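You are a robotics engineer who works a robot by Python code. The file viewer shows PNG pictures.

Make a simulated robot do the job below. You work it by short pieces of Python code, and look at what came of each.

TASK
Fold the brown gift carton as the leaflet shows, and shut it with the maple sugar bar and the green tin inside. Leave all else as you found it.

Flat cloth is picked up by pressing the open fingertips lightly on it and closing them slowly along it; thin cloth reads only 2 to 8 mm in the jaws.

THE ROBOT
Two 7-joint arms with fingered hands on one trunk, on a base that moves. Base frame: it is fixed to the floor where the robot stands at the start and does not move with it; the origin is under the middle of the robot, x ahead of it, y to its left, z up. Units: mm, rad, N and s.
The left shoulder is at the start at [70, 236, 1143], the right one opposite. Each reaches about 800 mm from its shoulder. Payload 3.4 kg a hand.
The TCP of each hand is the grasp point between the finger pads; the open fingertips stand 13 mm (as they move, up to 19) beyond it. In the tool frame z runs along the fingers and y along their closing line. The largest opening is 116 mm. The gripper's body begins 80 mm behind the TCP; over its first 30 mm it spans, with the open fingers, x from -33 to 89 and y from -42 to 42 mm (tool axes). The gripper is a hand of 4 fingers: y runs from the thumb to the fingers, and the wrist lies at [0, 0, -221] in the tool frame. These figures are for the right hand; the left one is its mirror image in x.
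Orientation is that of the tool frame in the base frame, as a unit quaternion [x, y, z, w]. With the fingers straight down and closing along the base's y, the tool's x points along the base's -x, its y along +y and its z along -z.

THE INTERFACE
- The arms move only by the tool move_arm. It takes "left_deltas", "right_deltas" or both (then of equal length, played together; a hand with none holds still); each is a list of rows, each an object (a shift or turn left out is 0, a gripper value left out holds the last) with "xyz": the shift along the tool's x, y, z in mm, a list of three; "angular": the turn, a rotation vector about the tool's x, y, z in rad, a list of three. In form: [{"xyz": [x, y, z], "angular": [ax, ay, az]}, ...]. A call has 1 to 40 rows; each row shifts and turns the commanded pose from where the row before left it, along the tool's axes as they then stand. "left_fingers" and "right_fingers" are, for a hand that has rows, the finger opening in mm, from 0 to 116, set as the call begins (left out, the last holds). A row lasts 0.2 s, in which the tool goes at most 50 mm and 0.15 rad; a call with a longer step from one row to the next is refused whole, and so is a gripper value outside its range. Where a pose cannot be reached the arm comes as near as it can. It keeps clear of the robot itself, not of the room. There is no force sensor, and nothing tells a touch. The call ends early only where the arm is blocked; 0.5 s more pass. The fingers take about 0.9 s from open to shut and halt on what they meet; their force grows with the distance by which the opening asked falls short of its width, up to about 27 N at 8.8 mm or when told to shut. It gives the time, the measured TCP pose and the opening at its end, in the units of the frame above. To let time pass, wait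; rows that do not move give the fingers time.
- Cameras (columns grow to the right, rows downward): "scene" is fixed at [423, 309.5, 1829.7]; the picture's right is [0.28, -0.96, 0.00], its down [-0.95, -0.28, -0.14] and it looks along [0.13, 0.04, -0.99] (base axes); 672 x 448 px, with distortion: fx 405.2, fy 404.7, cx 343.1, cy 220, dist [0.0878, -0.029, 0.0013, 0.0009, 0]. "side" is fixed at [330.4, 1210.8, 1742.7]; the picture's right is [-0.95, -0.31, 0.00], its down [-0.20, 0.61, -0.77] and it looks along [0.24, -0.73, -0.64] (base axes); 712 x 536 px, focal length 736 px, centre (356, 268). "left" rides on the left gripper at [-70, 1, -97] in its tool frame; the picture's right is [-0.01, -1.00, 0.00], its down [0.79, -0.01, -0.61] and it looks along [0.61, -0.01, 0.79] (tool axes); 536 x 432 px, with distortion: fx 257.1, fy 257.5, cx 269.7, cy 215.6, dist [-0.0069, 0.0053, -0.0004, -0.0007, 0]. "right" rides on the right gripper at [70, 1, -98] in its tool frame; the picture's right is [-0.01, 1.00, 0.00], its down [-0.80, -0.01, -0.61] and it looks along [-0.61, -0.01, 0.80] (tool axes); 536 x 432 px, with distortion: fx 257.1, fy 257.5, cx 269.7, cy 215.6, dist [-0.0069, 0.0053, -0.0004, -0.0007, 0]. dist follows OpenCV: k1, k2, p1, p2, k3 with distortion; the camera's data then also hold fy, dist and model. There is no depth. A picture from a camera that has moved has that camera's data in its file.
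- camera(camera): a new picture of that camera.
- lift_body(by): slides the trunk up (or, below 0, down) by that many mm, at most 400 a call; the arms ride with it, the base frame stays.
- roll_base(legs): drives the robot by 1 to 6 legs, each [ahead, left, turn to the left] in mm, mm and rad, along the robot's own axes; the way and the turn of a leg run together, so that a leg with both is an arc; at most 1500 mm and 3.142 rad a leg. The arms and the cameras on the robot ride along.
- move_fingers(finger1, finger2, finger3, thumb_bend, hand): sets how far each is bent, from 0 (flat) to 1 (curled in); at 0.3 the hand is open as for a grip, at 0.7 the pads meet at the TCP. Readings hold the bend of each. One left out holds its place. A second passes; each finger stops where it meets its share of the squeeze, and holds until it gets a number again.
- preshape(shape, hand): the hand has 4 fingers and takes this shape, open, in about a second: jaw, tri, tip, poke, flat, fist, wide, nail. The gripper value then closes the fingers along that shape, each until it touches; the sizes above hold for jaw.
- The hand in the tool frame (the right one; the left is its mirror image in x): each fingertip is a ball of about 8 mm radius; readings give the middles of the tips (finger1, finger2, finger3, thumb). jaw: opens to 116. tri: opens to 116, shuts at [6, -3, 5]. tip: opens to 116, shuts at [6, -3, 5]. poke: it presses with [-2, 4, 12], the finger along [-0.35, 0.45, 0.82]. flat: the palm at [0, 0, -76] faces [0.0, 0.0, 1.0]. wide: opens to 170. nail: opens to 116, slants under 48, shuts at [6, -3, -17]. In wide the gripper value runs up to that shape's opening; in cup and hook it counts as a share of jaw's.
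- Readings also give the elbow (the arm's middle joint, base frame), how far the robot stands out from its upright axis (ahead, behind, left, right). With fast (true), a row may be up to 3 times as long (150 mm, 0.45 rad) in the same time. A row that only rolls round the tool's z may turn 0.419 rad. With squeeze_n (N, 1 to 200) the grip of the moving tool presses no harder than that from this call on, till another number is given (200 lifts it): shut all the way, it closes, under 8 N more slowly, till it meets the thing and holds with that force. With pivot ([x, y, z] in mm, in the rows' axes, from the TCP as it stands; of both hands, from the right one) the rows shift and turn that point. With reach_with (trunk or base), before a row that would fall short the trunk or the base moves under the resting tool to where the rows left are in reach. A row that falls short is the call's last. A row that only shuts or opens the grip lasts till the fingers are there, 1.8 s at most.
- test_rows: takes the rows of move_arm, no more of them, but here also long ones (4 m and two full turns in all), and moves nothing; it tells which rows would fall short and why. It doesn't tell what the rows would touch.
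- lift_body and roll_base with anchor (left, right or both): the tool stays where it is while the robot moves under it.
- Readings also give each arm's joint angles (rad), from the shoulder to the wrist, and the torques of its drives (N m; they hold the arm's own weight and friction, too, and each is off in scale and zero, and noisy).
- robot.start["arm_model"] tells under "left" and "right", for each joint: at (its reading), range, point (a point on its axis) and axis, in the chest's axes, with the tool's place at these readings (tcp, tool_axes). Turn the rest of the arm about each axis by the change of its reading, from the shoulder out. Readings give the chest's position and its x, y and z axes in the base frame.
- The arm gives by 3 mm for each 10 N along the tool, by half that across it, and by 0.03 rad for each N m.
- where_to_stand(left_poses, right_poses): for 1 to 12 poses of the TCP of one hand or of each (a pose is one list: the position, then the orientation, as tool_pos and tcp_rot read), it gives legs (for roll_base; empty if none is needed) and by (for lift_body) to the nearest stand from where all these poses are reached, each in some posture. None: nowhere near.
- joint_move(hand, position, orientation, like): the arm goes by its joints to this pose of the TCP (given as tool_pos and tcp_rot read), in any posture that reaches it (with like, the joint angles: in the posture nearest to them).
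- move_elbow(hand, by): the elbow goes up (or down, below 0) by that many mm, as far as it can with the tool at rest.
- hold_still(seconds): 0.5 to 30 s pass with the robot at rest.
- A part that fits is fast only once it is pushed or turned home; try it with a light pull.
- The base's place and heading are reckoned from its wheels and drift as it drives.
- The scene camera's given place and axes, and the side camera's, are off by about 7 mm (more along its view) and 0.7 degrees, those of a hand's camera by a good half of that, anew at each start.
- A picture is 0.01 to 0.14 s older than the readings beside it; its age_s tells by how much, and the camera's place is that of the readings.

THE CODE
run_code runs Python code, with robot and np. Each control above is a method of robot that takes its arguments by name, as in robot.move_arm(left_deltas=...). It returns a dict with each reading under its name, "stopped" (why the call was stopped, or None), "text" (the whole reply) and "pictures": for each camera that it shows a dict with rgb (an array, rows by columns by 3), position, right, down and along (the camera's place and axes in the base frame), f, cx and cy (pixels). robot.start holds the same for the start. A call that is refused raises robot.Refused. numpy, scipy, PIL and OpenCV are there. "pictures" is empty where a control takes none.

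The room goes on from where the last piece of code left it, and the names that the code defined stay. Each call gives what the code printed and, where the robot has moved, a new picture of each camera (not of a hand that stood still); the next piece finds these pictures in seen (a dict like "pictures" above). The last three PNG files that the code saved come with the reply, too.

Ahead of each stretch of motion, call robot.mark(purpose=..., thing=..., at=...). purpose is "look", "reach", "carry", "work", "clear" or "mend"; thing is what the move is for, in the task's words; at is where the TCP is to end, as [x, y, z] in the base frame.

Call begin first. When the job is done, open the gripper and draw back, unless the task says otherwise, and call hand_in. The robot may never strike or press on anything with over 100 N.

Request:
begin()

```text
The code runs in /workdir/runs/start0.
t: 0.0
left_tool_pos: [402.6, 388.2, 1013.1]
left_tcp_rot: [0.0, 1.0, 0.0, 0.001]
left_width: 115.9
left_shape: jaw
left_bend: [0.3, 0.3, 0.3, 0.3]
left_fingertips: [[-19.0, 66.0, 5.2], [18.8, 66.3, 4.3], [19.2, -65.5, 5.0], [-19.2, -66.1, 4.5]]
left_joint angles: [-0.229, 1.85, 0.368, 1.943, 1.871, -1.59, 2.03]
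left_joint torques: [7.71, 7.77, 5.91, -0.37, 0.04, -0.13, 0.04]
left_elbow: [114.2, 497.6, 1220.5]
right_tool_pos: [348.9, -0.4, 1025.1]
right_tcp_rot: [0.0, 1.0, -0.001, 0.0]
right_width: 115.8
right_shape: jaw
right_bend: [0.3, 0.3, 0.3, 0.3]
right_fingertips: [[18.7, 65.7, 5.3], [-19.0, 66.1, 5.5], [-19.3, -66.8, 5.0], [18.6, -66.2, 5.8]]
right_joint angles: [2.642, 0.119, -2.21, 1.929, -0.541, 1.052, 2.709]
right_joint torques: [8.98, 3.41, 3.1, -4.45, -0.05, 0.07, 0.03]
right_elbow: [214.3, -246.7, 1375.9]
trunk travel left (down, up): [-650.0, 290.0]
robot x, y, heading: [0.9, 3.0, -0.002]
stands out: [497.0, 263.0, 569.0, 313.0]
chest position: [2.8, 1.5, 1143.1]
chest axes: [[1.0, 0.0, -0.002], [0.0, 1.0, -0.0015], [0.002, 0.0015, 1.0]]
at 0 s; pictures: scene, right, left, side
```

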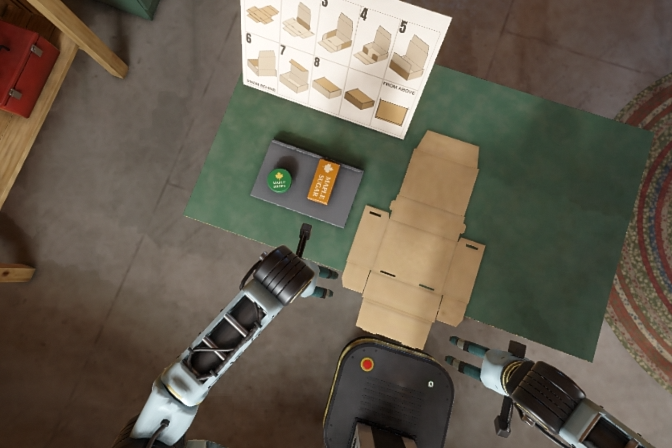

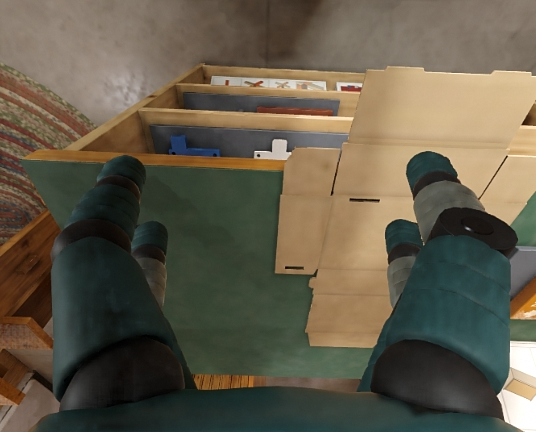

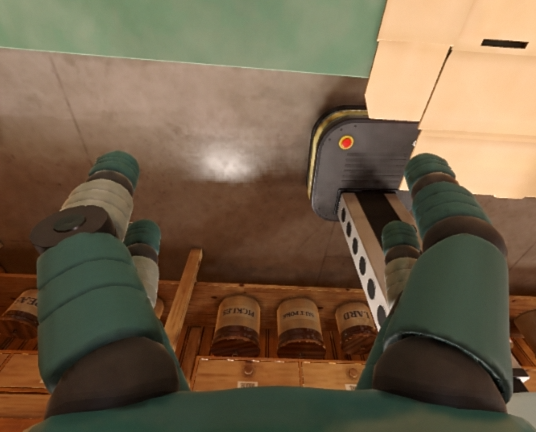

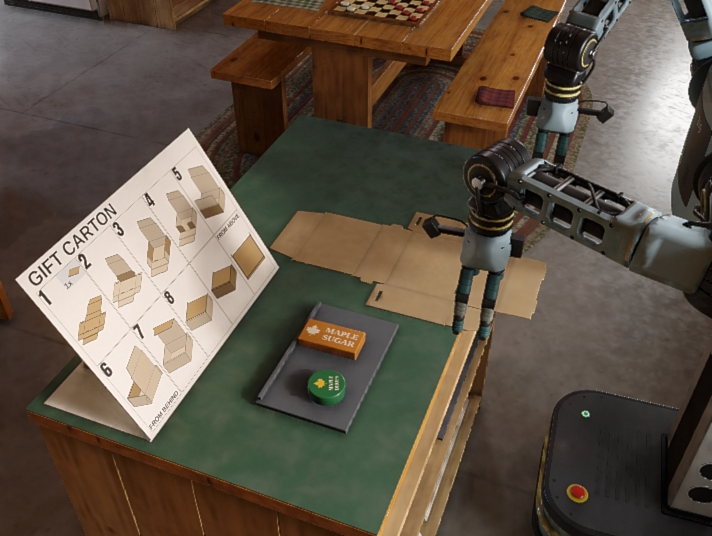

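```python
import cv2, os
from PIL import Image
print(robot.start.keys())
P=robot.start['pictures']
for k,v in P.items():
    print(k,{a:(b if a!='rgb' else b.shape) for a,b in v.items()})
def crop(img,box,s,name):
    x0,y0,x1,y1=box
    c=img[y0:y1,x0:x1]
    c=cv2.resize(c,None,fx=s,fy=s,interpolation=cv2.INTER_CUBIC)
    Image.fromarray(c).save(name)
crop(P['scene']['rgb'],(230,0,460,150),5,'a.png')
crop(P['side']['rgb'],(0,110,290,450),4,'b.png')
crop(P['scene']['rgb'],(320,110,510,360),5,'c.png')
print(robot.start['arm_model'])
print(os.getcwd(), os.listdir('.'))
```

```text
dict_keys(['stopped', 'text', 't', 'left_tool_pos', 'left_tcp_rot', 'left_width', 'left_shape', 'left_bend', 'left_fingertips', 'left_joint angles', 'left_joint torques', 'left_elbow', 'right_tool_pos', 'right_tcp_rot', 'right_width', 'right_shape', 'right_bend', 'right_fingertips', 'right_joint angles', 'right_joint torques', 'right_elbow', 'trunk travel left (down, up)', 'robot x, y, heading', 'stands out', 'chest position', 'chest axes', 'pictures', 'arm_model'])
scene {'position': array([ 423. ,  309.5, 1829.7]), 'right': array([ 0.282 , -0.9594,  0.    ]), 'down': array([-0.9504, -0.2794, -0.137 ]), 'along': array([ 0.1315,  0.0386, -0.9906]), 'f': 405.2, 'cx': 343.1, 'cy': 220.0, 'fy': 404.7, 'dist': array([ 0.0878, -0.029 ,  0.0013,  0.0009,  0.    ]), 'model': 'radial', 'age_s': 0.119, 'rgb': (448, 672, 3)}
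right {'position': array([2.7870e+02, 5.0000e-01, 1.1224e+03]), 'right': array([ 0.0097,  1.    , -0.0023]), 'down': array([ 0.7957, -0.0063,  0.6057]), 'along': array([ 0.6057, -0.0077, -0.7957]), 'f': 257.1, 'cx': 269.7, 'cy': 215.6, 'fy': 257.5, 'dist': array([-0.0069,  0.0053, -0.0004, -0.0007,  0.    ]), 'model': 'radial', 'age_s': 0.101, 'rgb': (432, 536, 3)}
left {'position': array([ 472.2,  389.4, 1109.1]), 'right': array([ 0.0099, -0.9999,  0.001 ]), 'down': array([-0.795 , -0.0071,  0.6066]), 'along': array([-0.6065, -0.0068, -0.7951]), 'f': 257.1, 'cx': 269.7, 'cy': 215.6, 'fy': 257.5, 'dist': array([-0.0069,  0.0053, -0.0004, -0.0007,  0.    ]), 'model': 'radial', 'age_s': 0.12, 'rgb': (432, 536, 3)}
side {'position': array([ 330.4, 1210.8, 1742.7]), 'right': array([-0.9501, -0.3118,  0.    ]), 'down': array([-0.2008,  0.612 , -0.765 ]), 'along': array([ 0.2385, -0.7268, -0.6441]), 'f': 736.3, 'cx': 356.0, 'cy': 268.0, 'age_s': 0.117, 'rgb': (536, 712, 3)}
{'left': {'at': [-0.22794, 1.85075, 0.36809, 1.94238, 1.87082, -1.58947, 2.02947], 'range': [[-1.15192, 2.96706], [-0.40143, 2.56563], [-2.56563, 2.56563], [0.03491, 2.51327], [-2.86234, 2.86234], [-2.00713, 2.00713], [-3.00197, 3.00197]], 'point': [[67.7, 167.5, 0.5], [67.7, 234.4, 0.6], [72.8, 313.2, 22.8], [112.9, 494.3, 78.3], [212.0, 476.0, 88.9], [397.1, 384.9, 93.2], [397.3, 385.0, 38.2]], 'axis': [[0.0, -1.0, -0.0015], [0.9746, 0.0003, -0.224], [-0.0619, -0.9607, -0.2707], [0.1499, 0.2592, -0.9541], [-0.897, 0.4416, -0.0209], [-0.4416, -0.8972, -0.0035], [-0.0035, -0.0021, 1.0]], 'slides': [False, False, False, False, False, False, False], 'tcp': [397.9, 385.4, -128.2], 'tool_axes': [[-1.0, -0.0012, -0.0035], [-0.0012, 1.0, 0.0021], [0.0035, 0.0021, -1.0]]}, 'right': {'at': [2.64156, 0.11903, -2.20906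, 1.92876, -0.5414, 1.05278, 2.70823], 'range': [[-1.15192, 2.96706], [-0.40143, 2.56563], [-2.56563, 2.56563], [0.03491, 2.51327], [-2.86234, 2.86234], [-2.00713, 2.00713], [-3.00197, 3.00197]], 'point': [[67.7, -170.9, 0.0], [67.7, -237.8, -0.1], [106.6, -247.6, 71.4], [213.8, -247.7, 232.7], [267.8, -166.3, 206.2], [343.5, -3.4, 104.6], [343.7, -3.3, 49.6]], 'axis': [[0.0, -1.0, -0.0015], [0.8785, 0.0007, -0.4777], [0.4743, -0.12, 0.8721], [-0.6718, 0.5909, 0.4467], [0.3667, 0.7892, -0.4926], [-0.9074, 0.4203, -0.0021], [0.0031, 0.0018, -1.0]], 'slides': [False, False, False, False, False, False, False], 'tcp': [344.2, -3.0, -116.8], 'tool_axes': [[-1.0, 0.0005, -0.0031], [0.0005, 1.0, 0.0018], [0.0031, 0.0018, -1.0]]}}
/workdir/runs/start0 ['now.json', '.link', '.new', 'a.png', '.mark', 'c.png', '.shown', 'printed.txt', 'pics', 'b.png']
at 0 s; pictures: a.png, b.png, c.png
```

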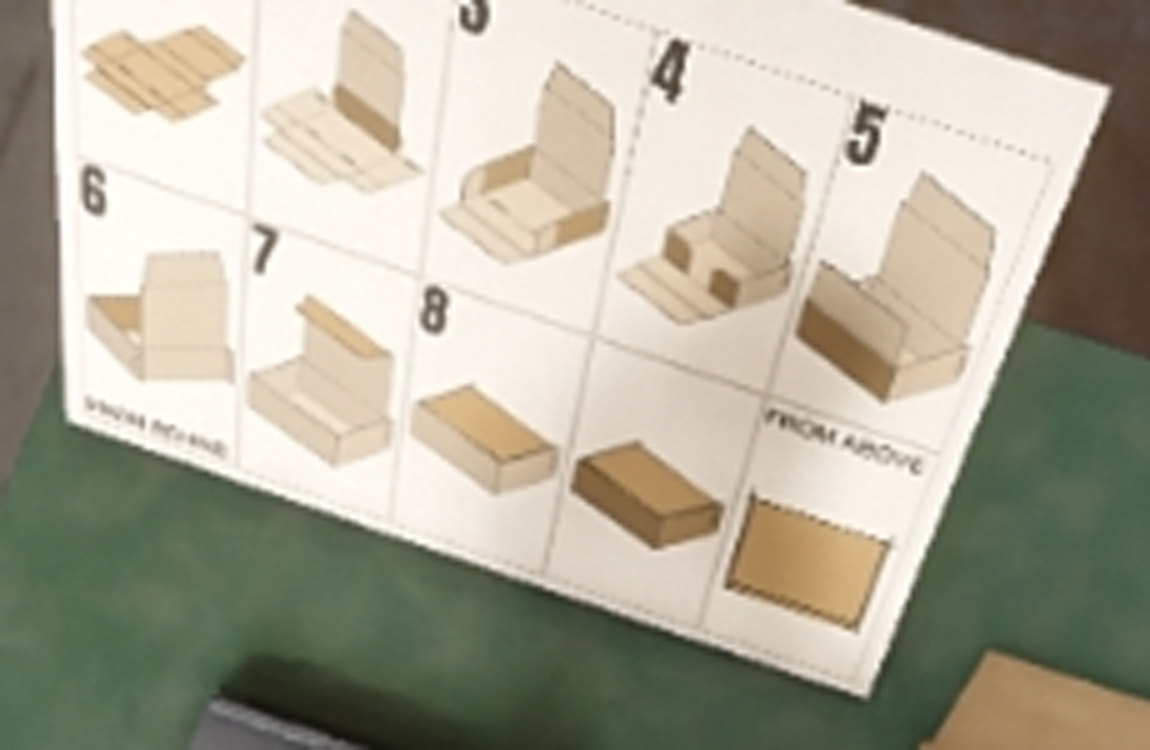

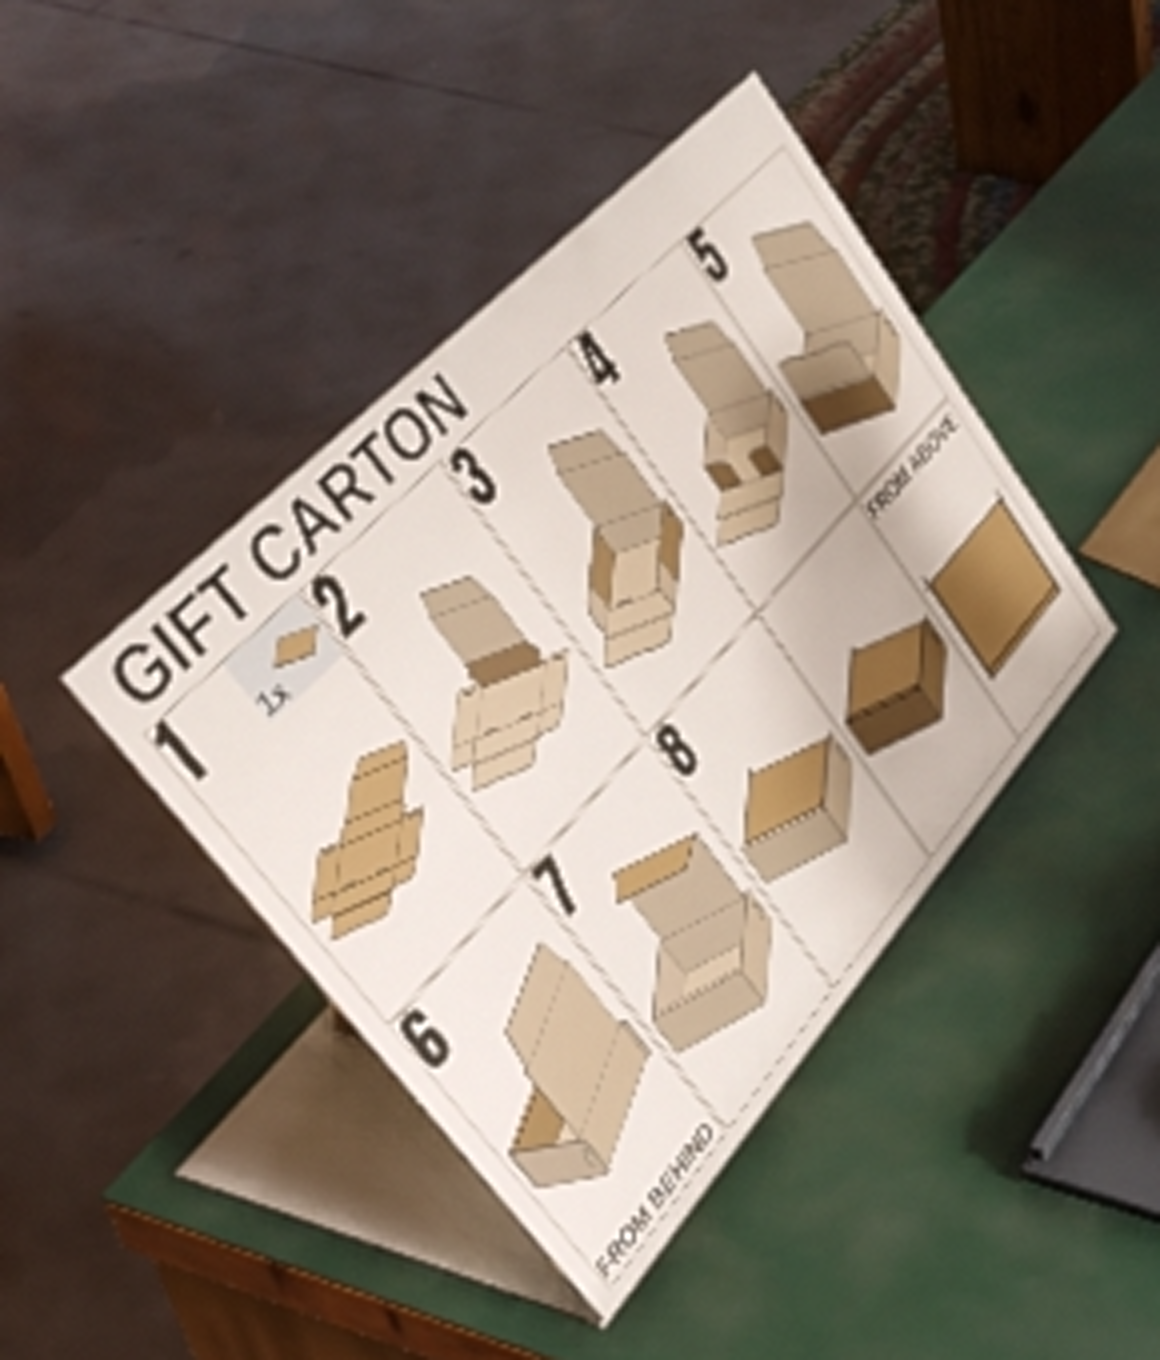

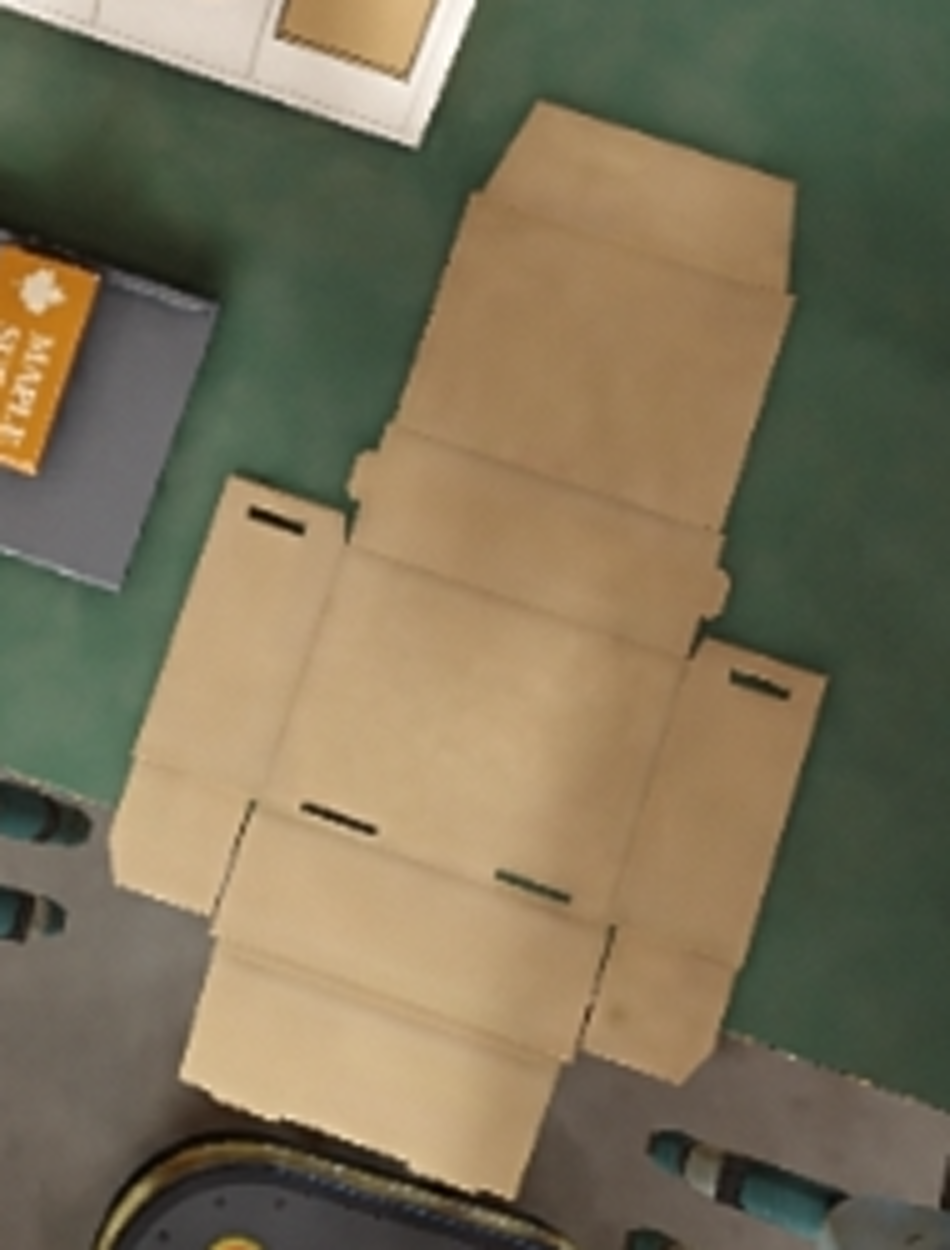

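```python
from scipy.spatial.transform import Rotation as Rot
def Kd(c):
    K=np.array([[c['f'],0,c['cx']],[0,c.get('fy',c['f']),c['cy']],[0,0,1.]])
    d=np.array(c.get('dist',np.zeros(5)),float)
    return K,d
def Rc(c): return np.array([c['right'],c['down'],c['along']],float)
def ray(c,u,v):
    K,d=Kd(c)
    p=cv2.undistortPoints(np.array([[[u,v]]],float),K,d)[0,0]
    r=Rc(c).T@np.array([p[0],p[1],1.])
    return r/np.linalg.norm(r)
def onz(c,u,v,z):
    r=ray(c,u,v);o=np.array(c['position'],float)
    return o+r*(z-o[2])/r[2]
def proj(c,X):
    X=np.atleast_2d(np.array(X,float));K,d=Kd(c)
    Y=(X-c['position'])@Rc(c).T
    uv,_=cv2.projectPoints(Y.reshape(-1,1,3),np.zeros(3),np.zeros(3),K,d)
    return uv.reshape(-1,2)
def tri(obs):
    A=np.zeros((3,3));b=np.zeros(3)
    for c,u,v in obs:
        r=ray(c,u,v);M=np.eye(3)-np.outer(r,r);A+=M;b+=M@np.array(c['position'])
    X=np.linalg.solve(A,b)
    return X,[np.round(proj(c,X)[0]-[u,v],1) for c,u,v in obs]
def avg(cam,n=6):
    ims=[]
    for i in range(n):
        r=robot.camera(camera=cam); c=r['pictures'][cam]; ims.append(c['rgb'].astype(float))
    c=dict(c); c['rgb']=np.mean(ims,0).round().astype(np.uint8); return c
S0=avg('scene');D0=avg('side');R0=avg('right',3);L0=avg('left',3)
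def rect(img,pts,W,H,name):
    M=cv2.getPerspectiveTransform(np.float32(pts),np.float32([[0,0],[W,0],[W,H],[0,H]]))
    o=cv2.warpPerspective(img,M,(W,H),flags=cv2.INTER_LANCZOS4)
    Image.fromarray(o).save(name);return o
rect(D0['rgb'],[(15.5,280),(189,127.5),(279.5,267),(151,442)],1800,1250,'a.png')
crop(S0['rgb'],(240,0,440,135),8,'b.png')
crop(R0['rgb'],(260,50,536,360),4,'c.png')
```

```text
at 0 s; pictures: a.png, b.png, c.png
```

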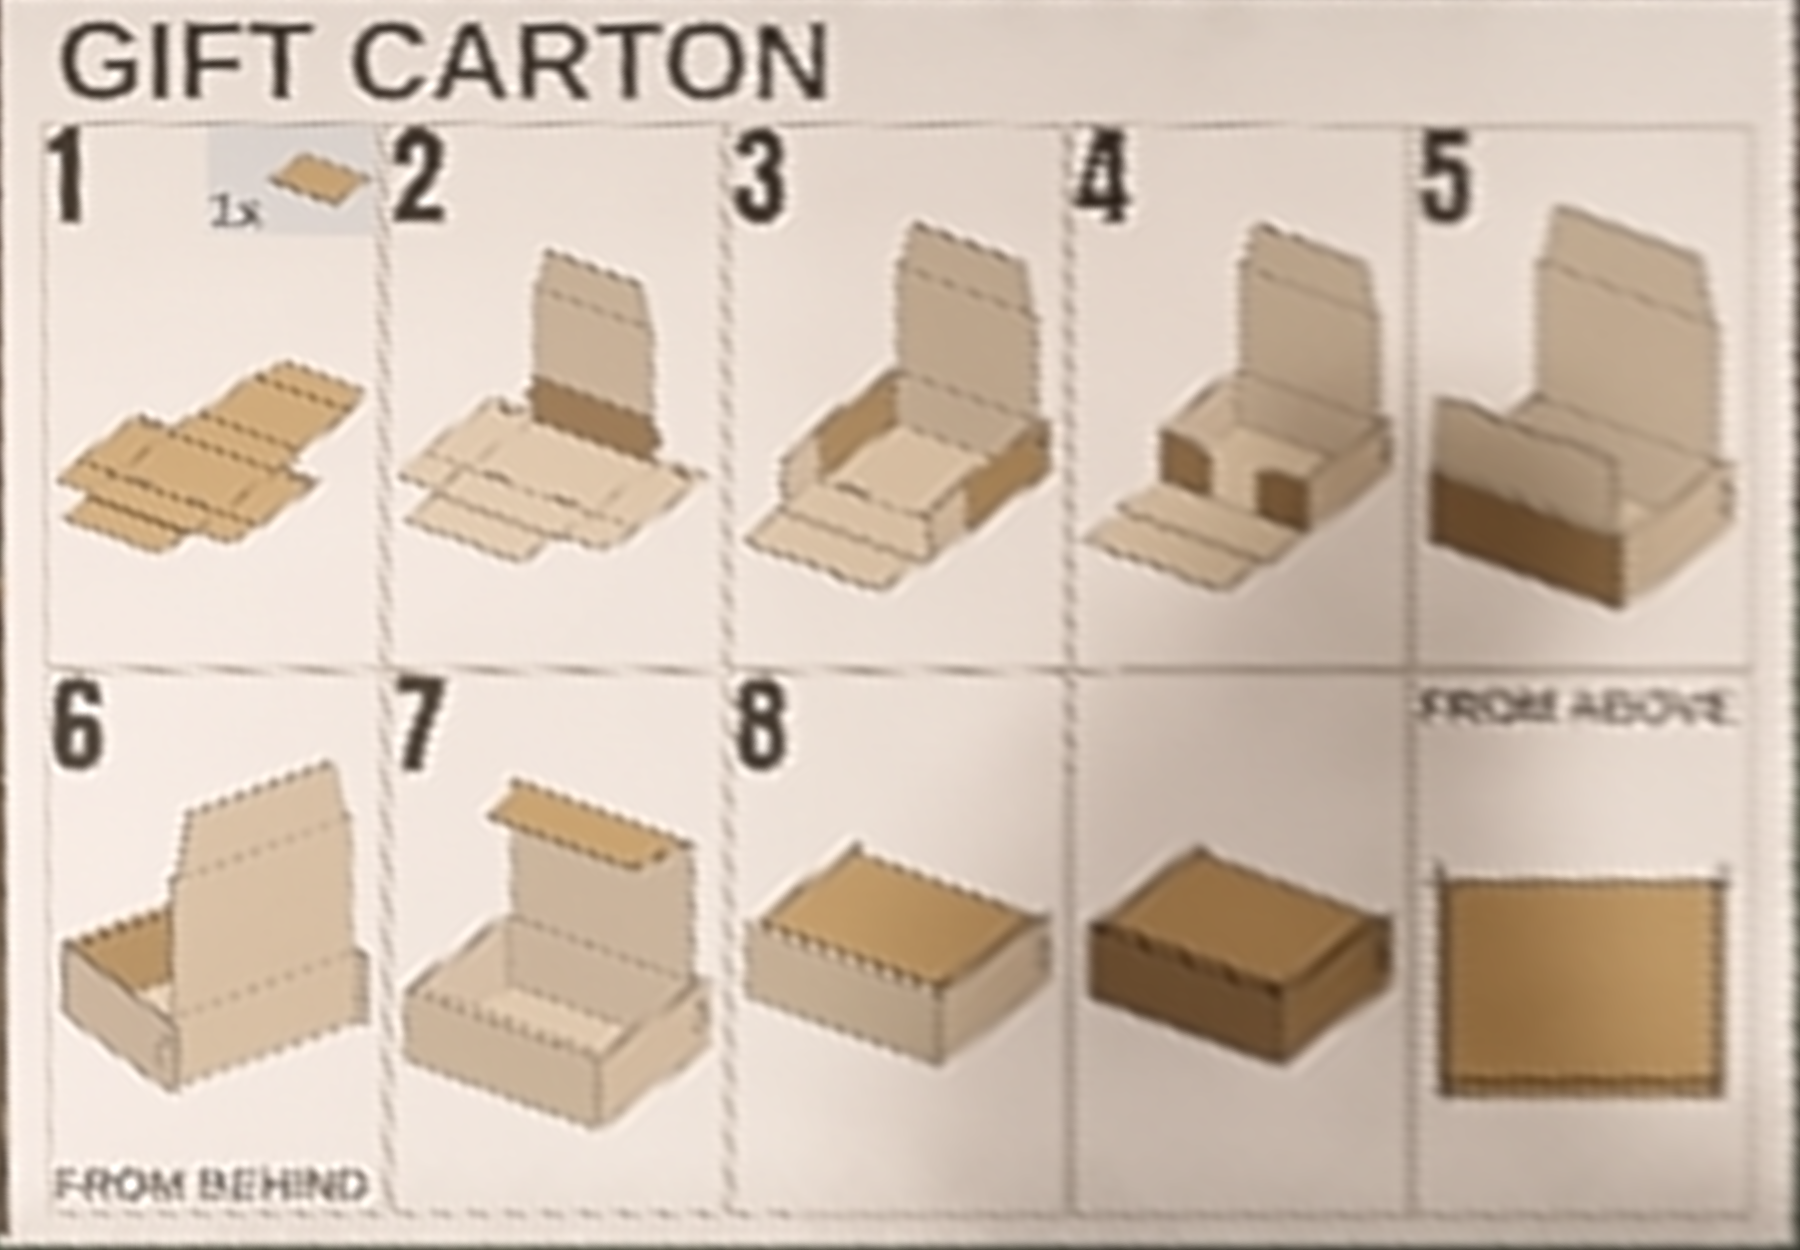

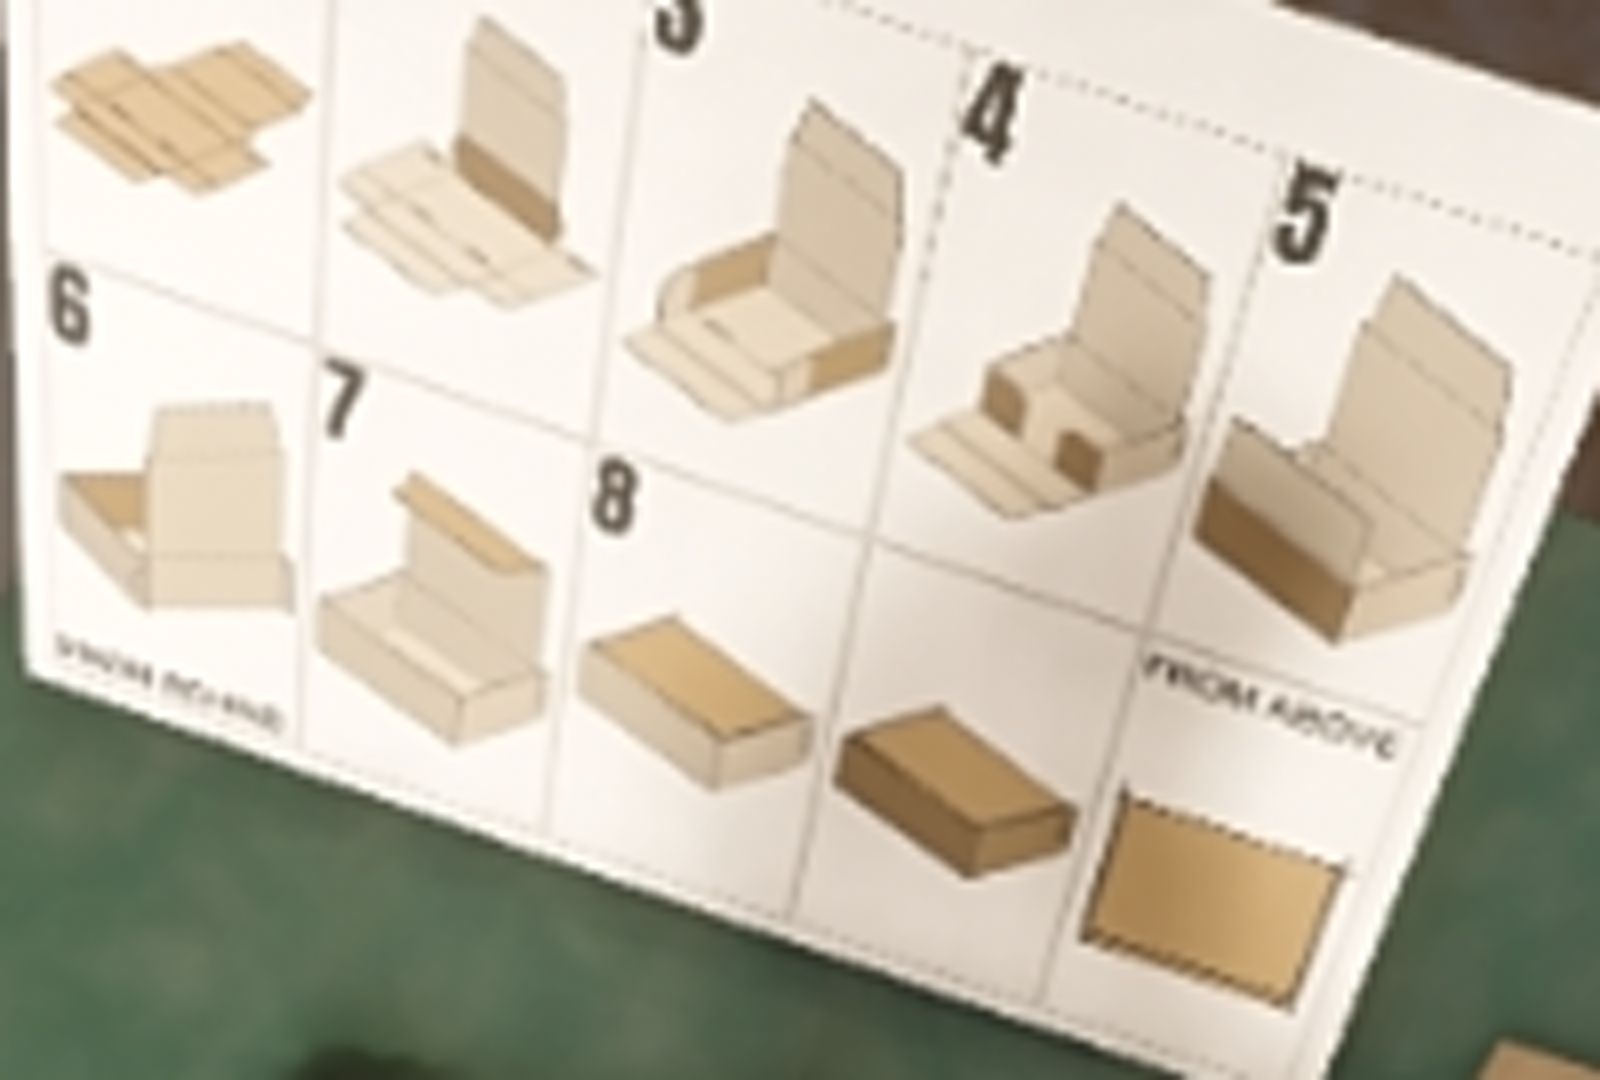

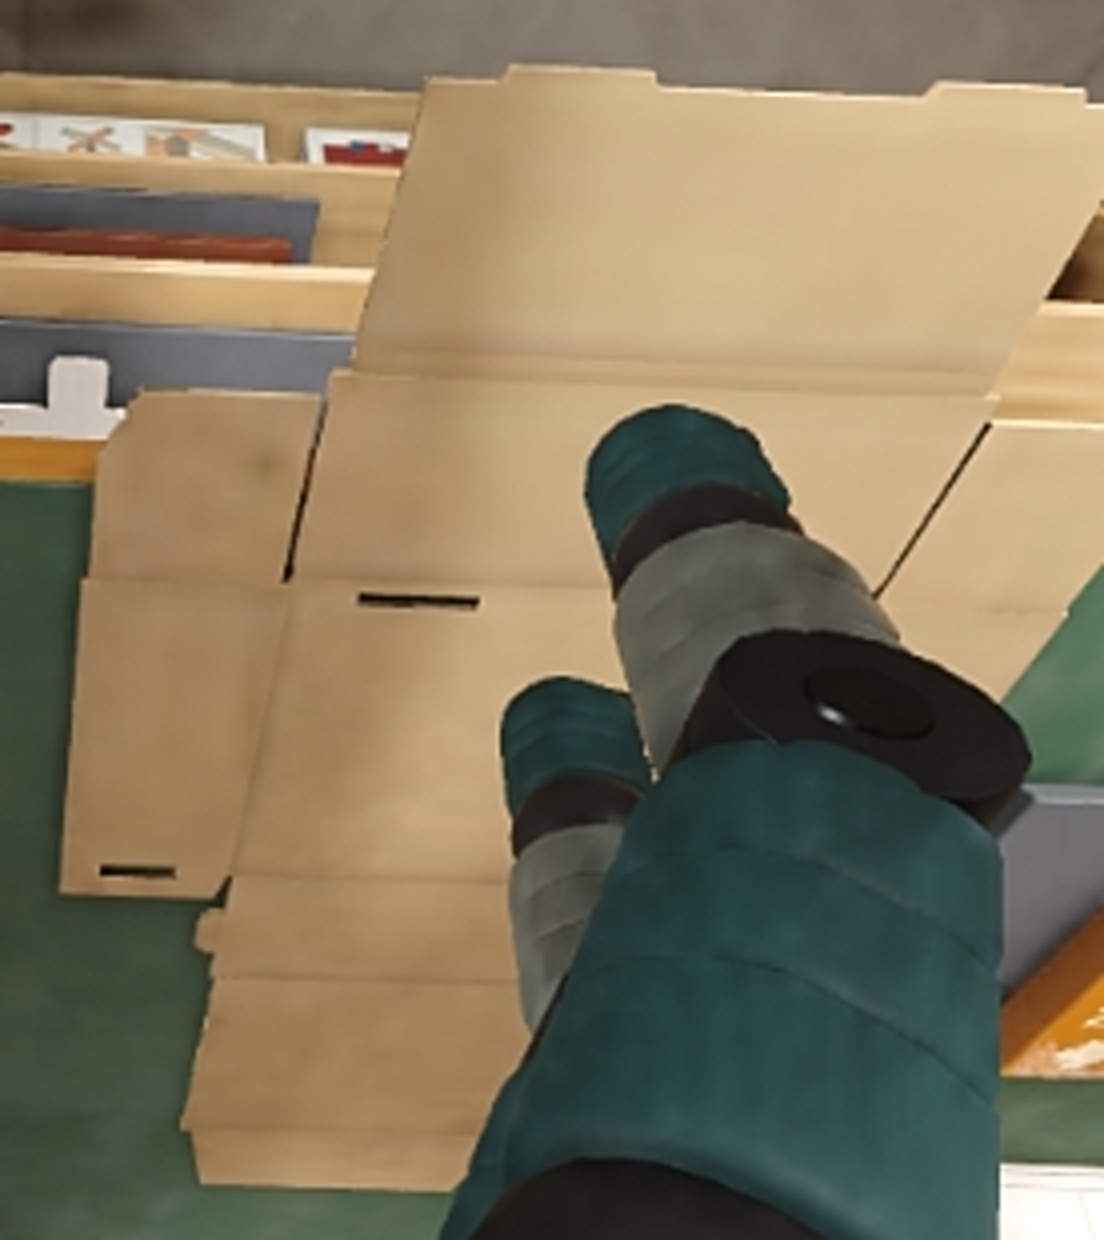

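```python
def gcrop(img,box,s,name,step=10,marks=None):
    x0,y0,x1,y1=box
    M=np.array([[s,0,-x0*s],[0,s,-y0*s]],float)
    c=cv2.warpAffine(img,M,(int((x1-x0)*s),int((y1-y0)*s)),flags=cv2.INTER_CUBIC)
    if step:
        for x in range((x0//step+1)*step,x1,step):
            cv2.line(c,(int((x-x0)*s),0),(int((x-x0)*s),8),(255,255,0),1)
            if x%(2*step)==0: cv2.putText(c,str(x),(int((x-x0)*s)-12,22),0,0.45,(255,255,0),1)
        for y in range((y0//step+1)*step,y1,step):
            cv2.line(c,(0,int((y-y0)*s)),(8,int((y-y0)*s)),(255,255,0),1)
            if y%(2*step)==0: cv2.putText(c,str(y),(10,int((y-y0)*s)+5),0,0.45,(255,255,0),1)
    if marks is not None:
        for m in marks:
            cv2.drawMarker(c,(int(round((m[0]-x0)*s)),int(round((m[1]-y0)*s))),(255,0,0),cv2.MARKER_CROSS,12,1)
    Image.fromarray(c).save(name);return c
gcrop(S0['rgb'],(330,120,500,360),6,'a.png')
gcrop(D0['rgb'],(260,190,560,350),6,'b.png')
gcrop(L0['rgb'],(340,0,536,220),5,'c.png')
```

```text
at 0 s; pictures: a.png, b.png, c.png
```

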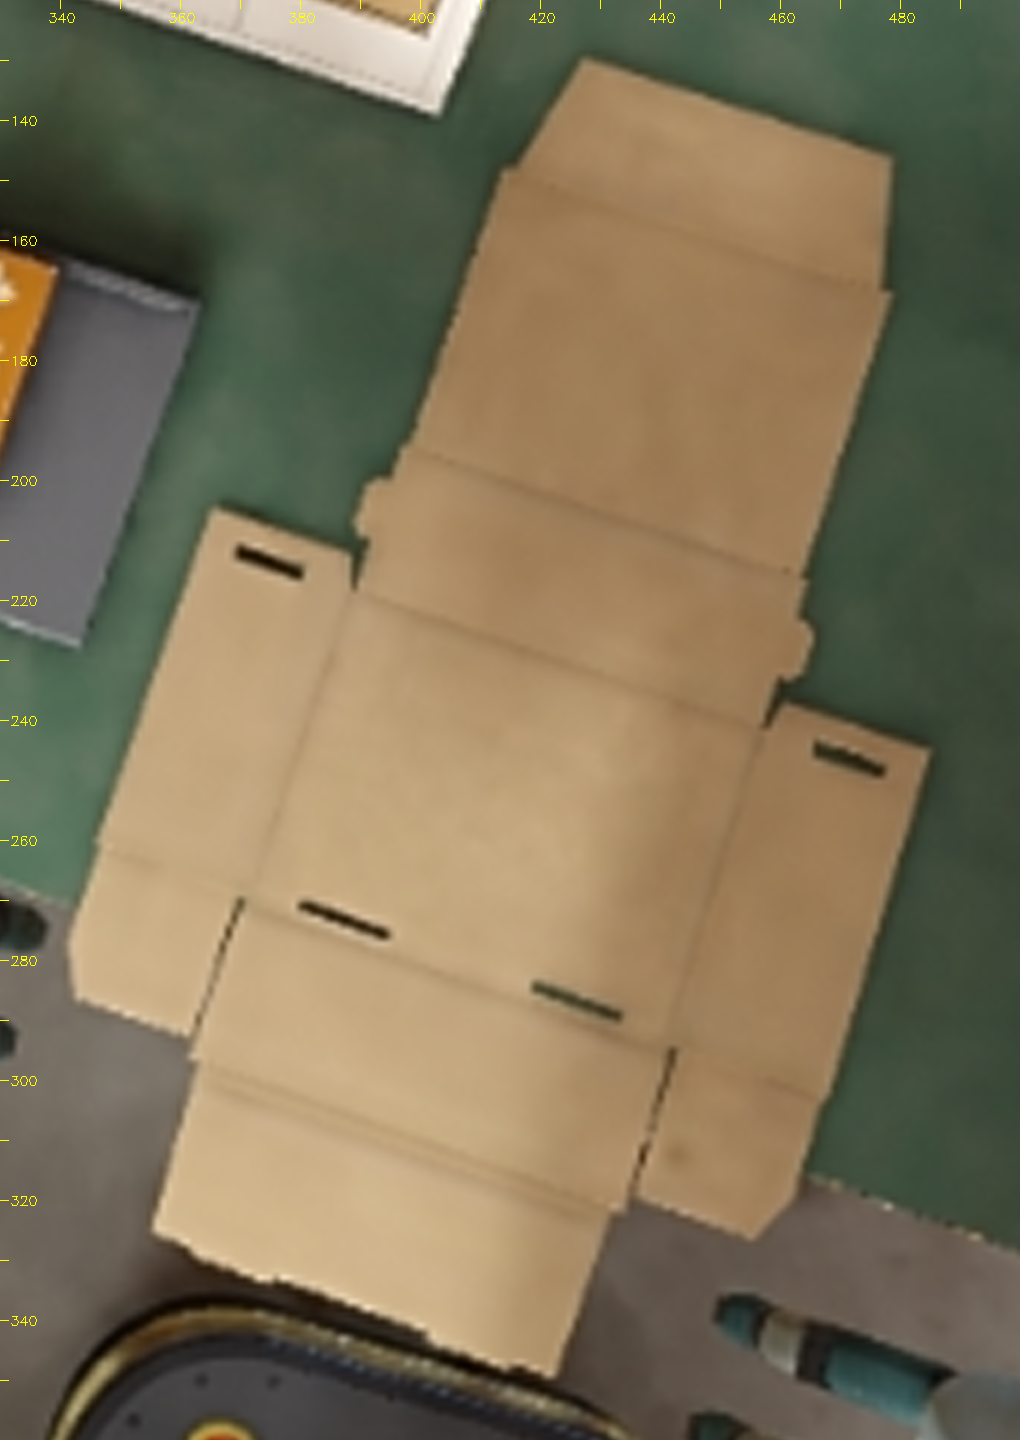

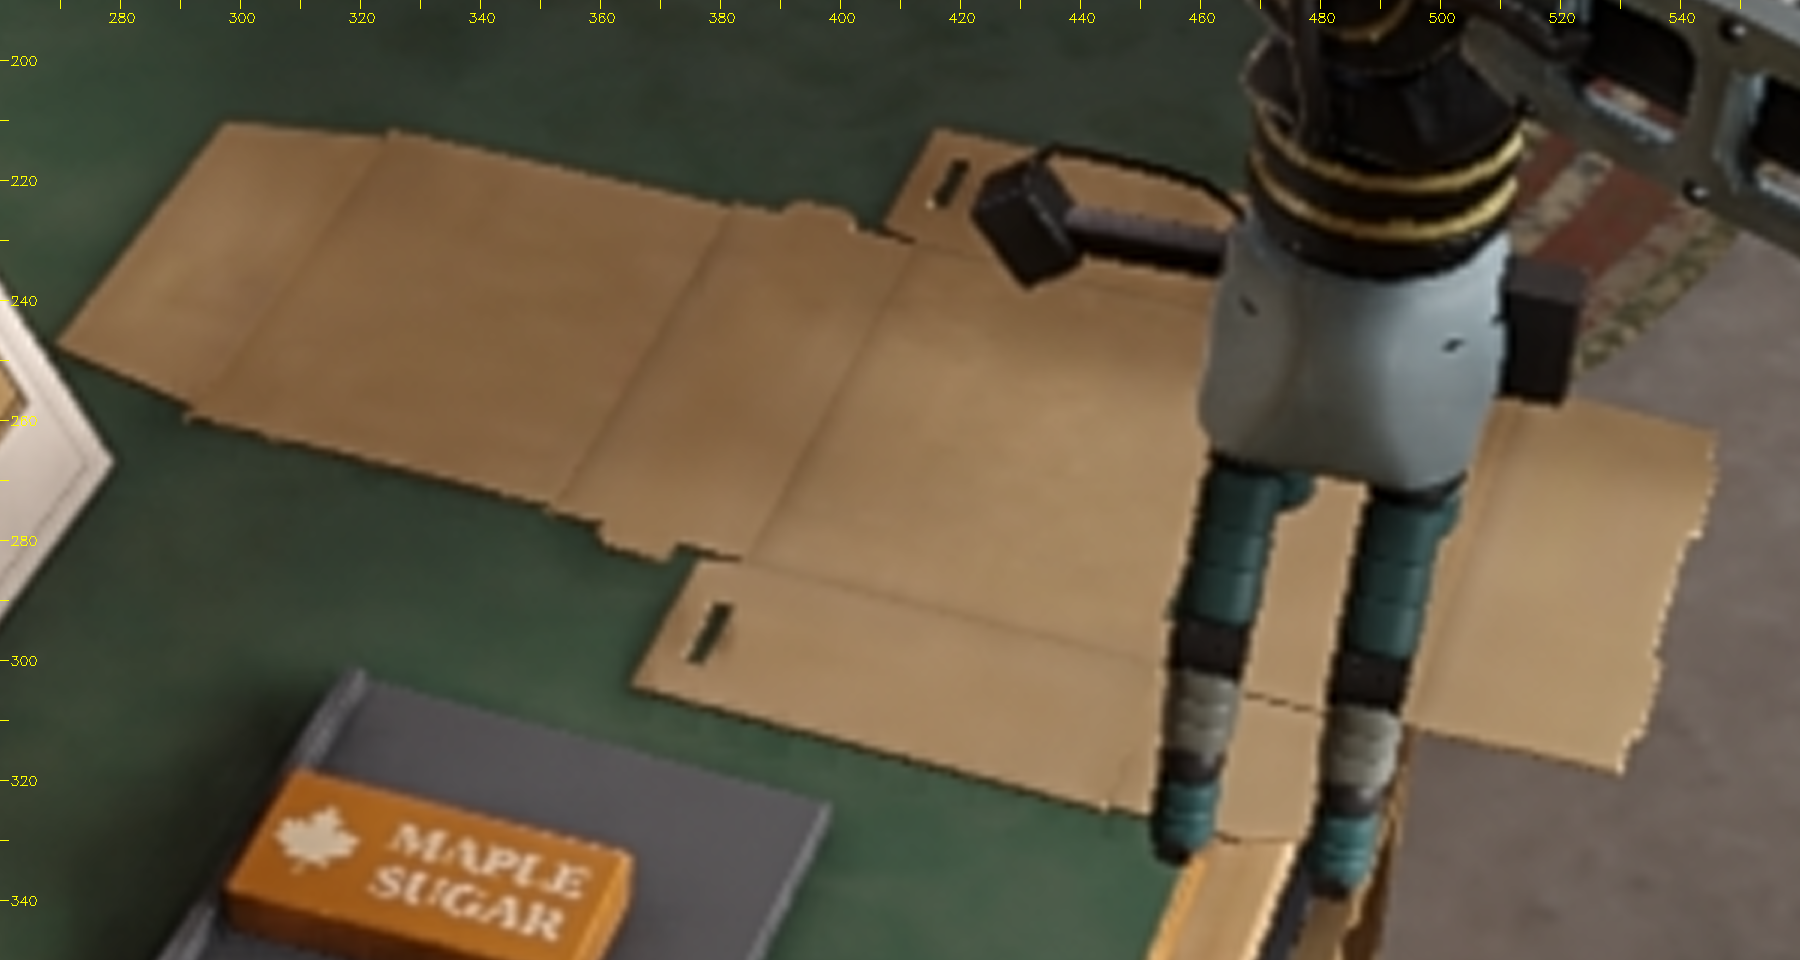

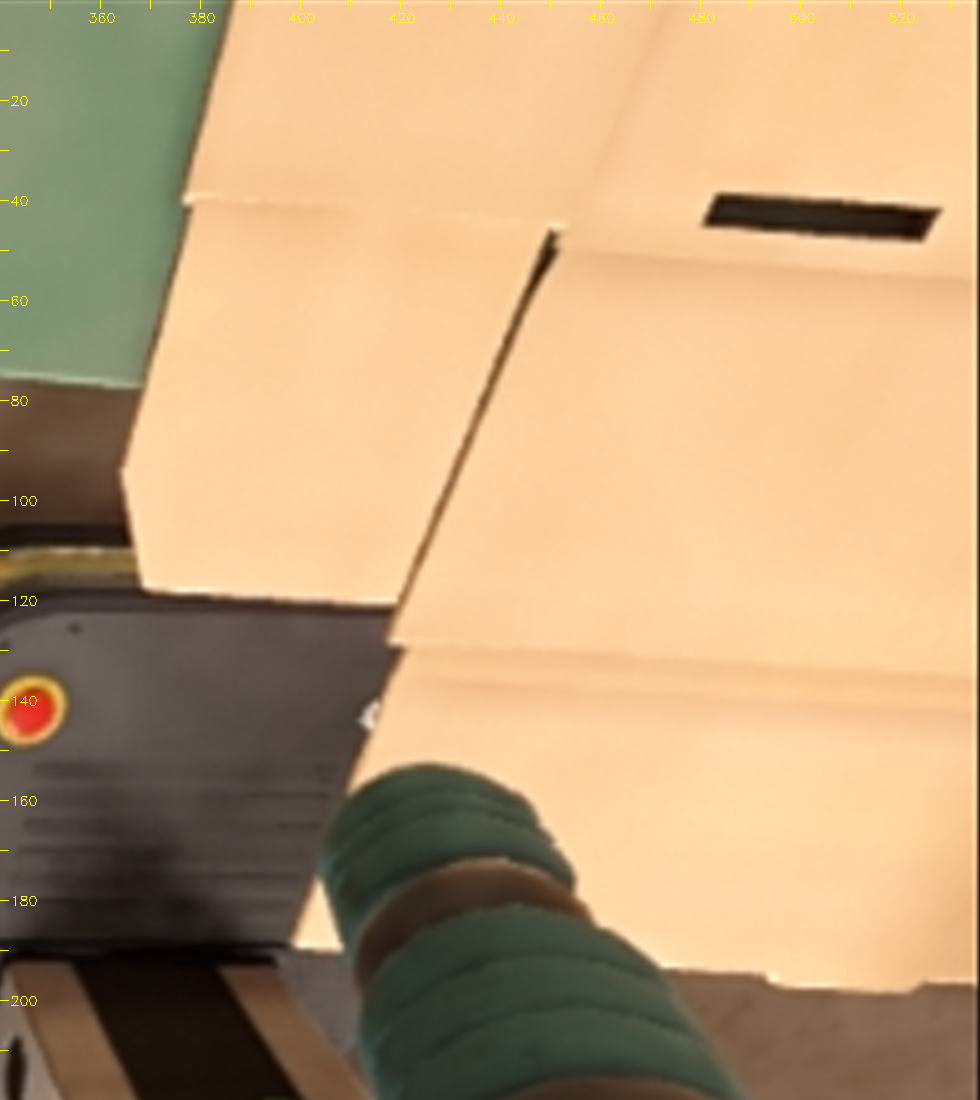

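```python
np.set_printoptions(precision=1,suppress=True,linewidth=160)
s=lambda x,y:(S0,330+x/6,120+y/6)
d=lambda x,y:(D0,260+x/6,190+y/6)
l=lambda x,y:(L0,340+x/5,y/5)
r=lambda x,y:(R0,260+(x+.5)/4-.5,50+(y+.5)/4-.5)
OB={
'tuckL':[s(583,57),d(55,343)],
'tuckR':[s(893,158),d(226,121),r(200,1184)],
'lidL':[s(503,170),d(187,419)],
'lidR':[s(893,292),d(390,129),r(181,1128)],
'sideL_back':[s(214,506),d(632,685)],
'sideR_back':[s(932,749),d(936,128),r(60,892)],
'baseBL':[s(356,590),d(742,558)],
'baseBR':[s(765,727),d(914,241),r(230,877)],
'baseFL':[s(242,898),l(552,229),r(872,601)],
'baseFR':[s(673,1047),r(287,581)],
'sideL_front':[s(95,843),d(1104,808),l(183,203),r(1069,613)],
'sideR_front':[s(828,1101),r(81,579)],
'earL':[s(76,999),l(144,590)],
'earR':[s(752,1240),r(140,389)],
'frontL':[s(189,1057),l(387,643),r(1000,398)],
'frontR':[s(626,1213),r(330,372)],
'innerL':[s(152,1232),l(292,947),d(1623,772)],
'innerR':[s(553,1378),r(426,77),d(1718,433)],
'slotL':[s(344,920),l(822,217)],
'slotR':[s(577,1001),r(418,601)],
'sslotL':[s(269,562),d(710,633)],
'sslotR':[s(849,759),d(951,184),r(137,872)],
}
for k,o in OB.items():
    X,e=tri(o);print(k,X,e)
```

```text
tuckL [829.8 212.4 863.3] [array([ 0.3, -1.4]), array([1.7, 0.7])]
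tuckR [824.4  79.  859.1] [array([ 0.7, -1.3]), array([1.6, 1.3]), array([0.2, 0.6])]
lidL [776.5 230.9 859.9] [array([ 0.3, -1.7]), array([2. , 0.8])]
lidR [769.9  65.  858.2] [array([ 0.7, -1.2]), array([1.5, 1.4]), array([0.1, 0.7])]
sideL_back [606.9 306.  862.2] [array([ 0.2, -1.3]), array([1.8, 0.5])]
sideR_back [593.2   5.3 858. ] [array([ 0.9, -1. ]), array([1.6, 1.2]), array([0.5, 0.8])]
baseBL [591.1 242.  862.3] [array([ 0.3, -1.8]), array([2.4, 0.6])]
baseBR [583.4  70.3 859. ] [array([ 0.8, -1.3]), array([1.8, 1.1]), array([0.5, 0.6])]
baseFL [455.4 249.2 865.9] [array([1.2, 0.4]), array([-5.7,  2.5]), array([-0. ,  2.1])]
baseFR [448.9  74.3 856.9] [array([ 0.4, -0.2]), array([ 0.6, -0.5])]
sideL_front [461.5 311.  864.2] [array([ 1.2, -0.4]), array([ 3.8, -0.7]), array([-7.8, -2.8]), array([-1.7,  2.1])]
sideR_front [446.5  12.  858.2] [array([ 0.7, -0.1]), array([ 1.1, -0.7])]
earL [401.9 302.3 876.7] [array([ 0.9, -0.7]), array([-2.2,  2.3])]
earR [387.4  27.  855.5] [array([ 0.7, -0.3]), array([ 1.1, -1. ])]
frontL [390.6 251.9 866. ] [array([1.4, 0.5]), array([-4.2,  0.9]), array([0.3, 1.9])]
frontR [382.8  76.6 857.3] [array([ 0.3, -0.2]), array([ 0.6, -0.6])]
innerL [326.3 249.9 865.3] [array([ 0.8, -1.1]), array([-3.9, -1.9]), array([ 2.5, -1.7])]
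innerR [317.5  87.6 858.9] [array([ 1. , -0.8]), array([0.7, 3.9]), array([2.7, 1.2])]
slotL [458.9 212.7 877.6] [array([ 0.1, -0.3]), array([-0.7,  1. ])]
slotR [455.2 114.9 859. ] [array([ 0.3, -0.2]), array([ 0.5, -0.4])]
sslotL [591.1 278.5 863.5] [array([ 0.2, -1.4]), array([1.9, 0.5])]
sslotR [580.3  35.1 858.6] [array([ 1.1, -1.1]), array([1.6, 1. ]), array([0.8, 0.4])]
at 0 s; pictures: none, as the robot has not moved
```

```python
st=robot.start
def pose(st,h): return np.array(st[h+'_tool_pos'],float),Rot.from_quat(st[h+'_tcp_rot']).as_matrix()
def tips(st,h):
    p,R=pose(st,h);return p+np.array(st[h+'_fingertips'])@R.T
T=np.vstack([tips(st,'left'),tips(st,'right')]);print(T)
print(proj(S0,T),proj(D0,T))
gcrop(S0['rgb'],(280,210,560,448),5,'a.png',marks=proj(S0,T))
gcrop(D0['rgb'],(420,90,620,350),5,'b.png',marks=proj(D0,T))
a=gcrop(R0['rgb'],(0,0,536,432),2,'c.png',marks=proj(R0,T[4:]),step=0)
b=gcrop(L0['rgb'],(0,0,536,432),2,'c.png',marks=proj(L0,T[:4]),step=0)
Image.fromarray(np.hstack([a,b])).save('c.png')
```

```text
[[ 421.6  454.2 1007.9]
 [ 383.8  454.5 1008.8]
 [ 383.4  322.7 1008.1]
 [ 421.8  322.1 1008.6]
 [ 330.2   65.3 1019.7]
 [ 367.9   65.7 1019.5]
 [ 368.2  -67.2 1020.2]
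 [ 330.3  -66.6 1019.4]]
[[274.1 256.4]
 [268.  274.6]
 [331.1 293.5]
 [336.9 274.9]
 [453.  361. ]
 [457.4 341.1]
 [527.7 363. ]
 [522.9 383.3]] [[461.2 324.9]
 [487.6 330.5]
 [503.4 273.1]
 [478.8 267.6]
 [558.7 184.1]
 [537.1 180.6]
 [546.2 143.6]
 [566.4 147.4]]
at 0 s; pictures: a.png, b.png
```

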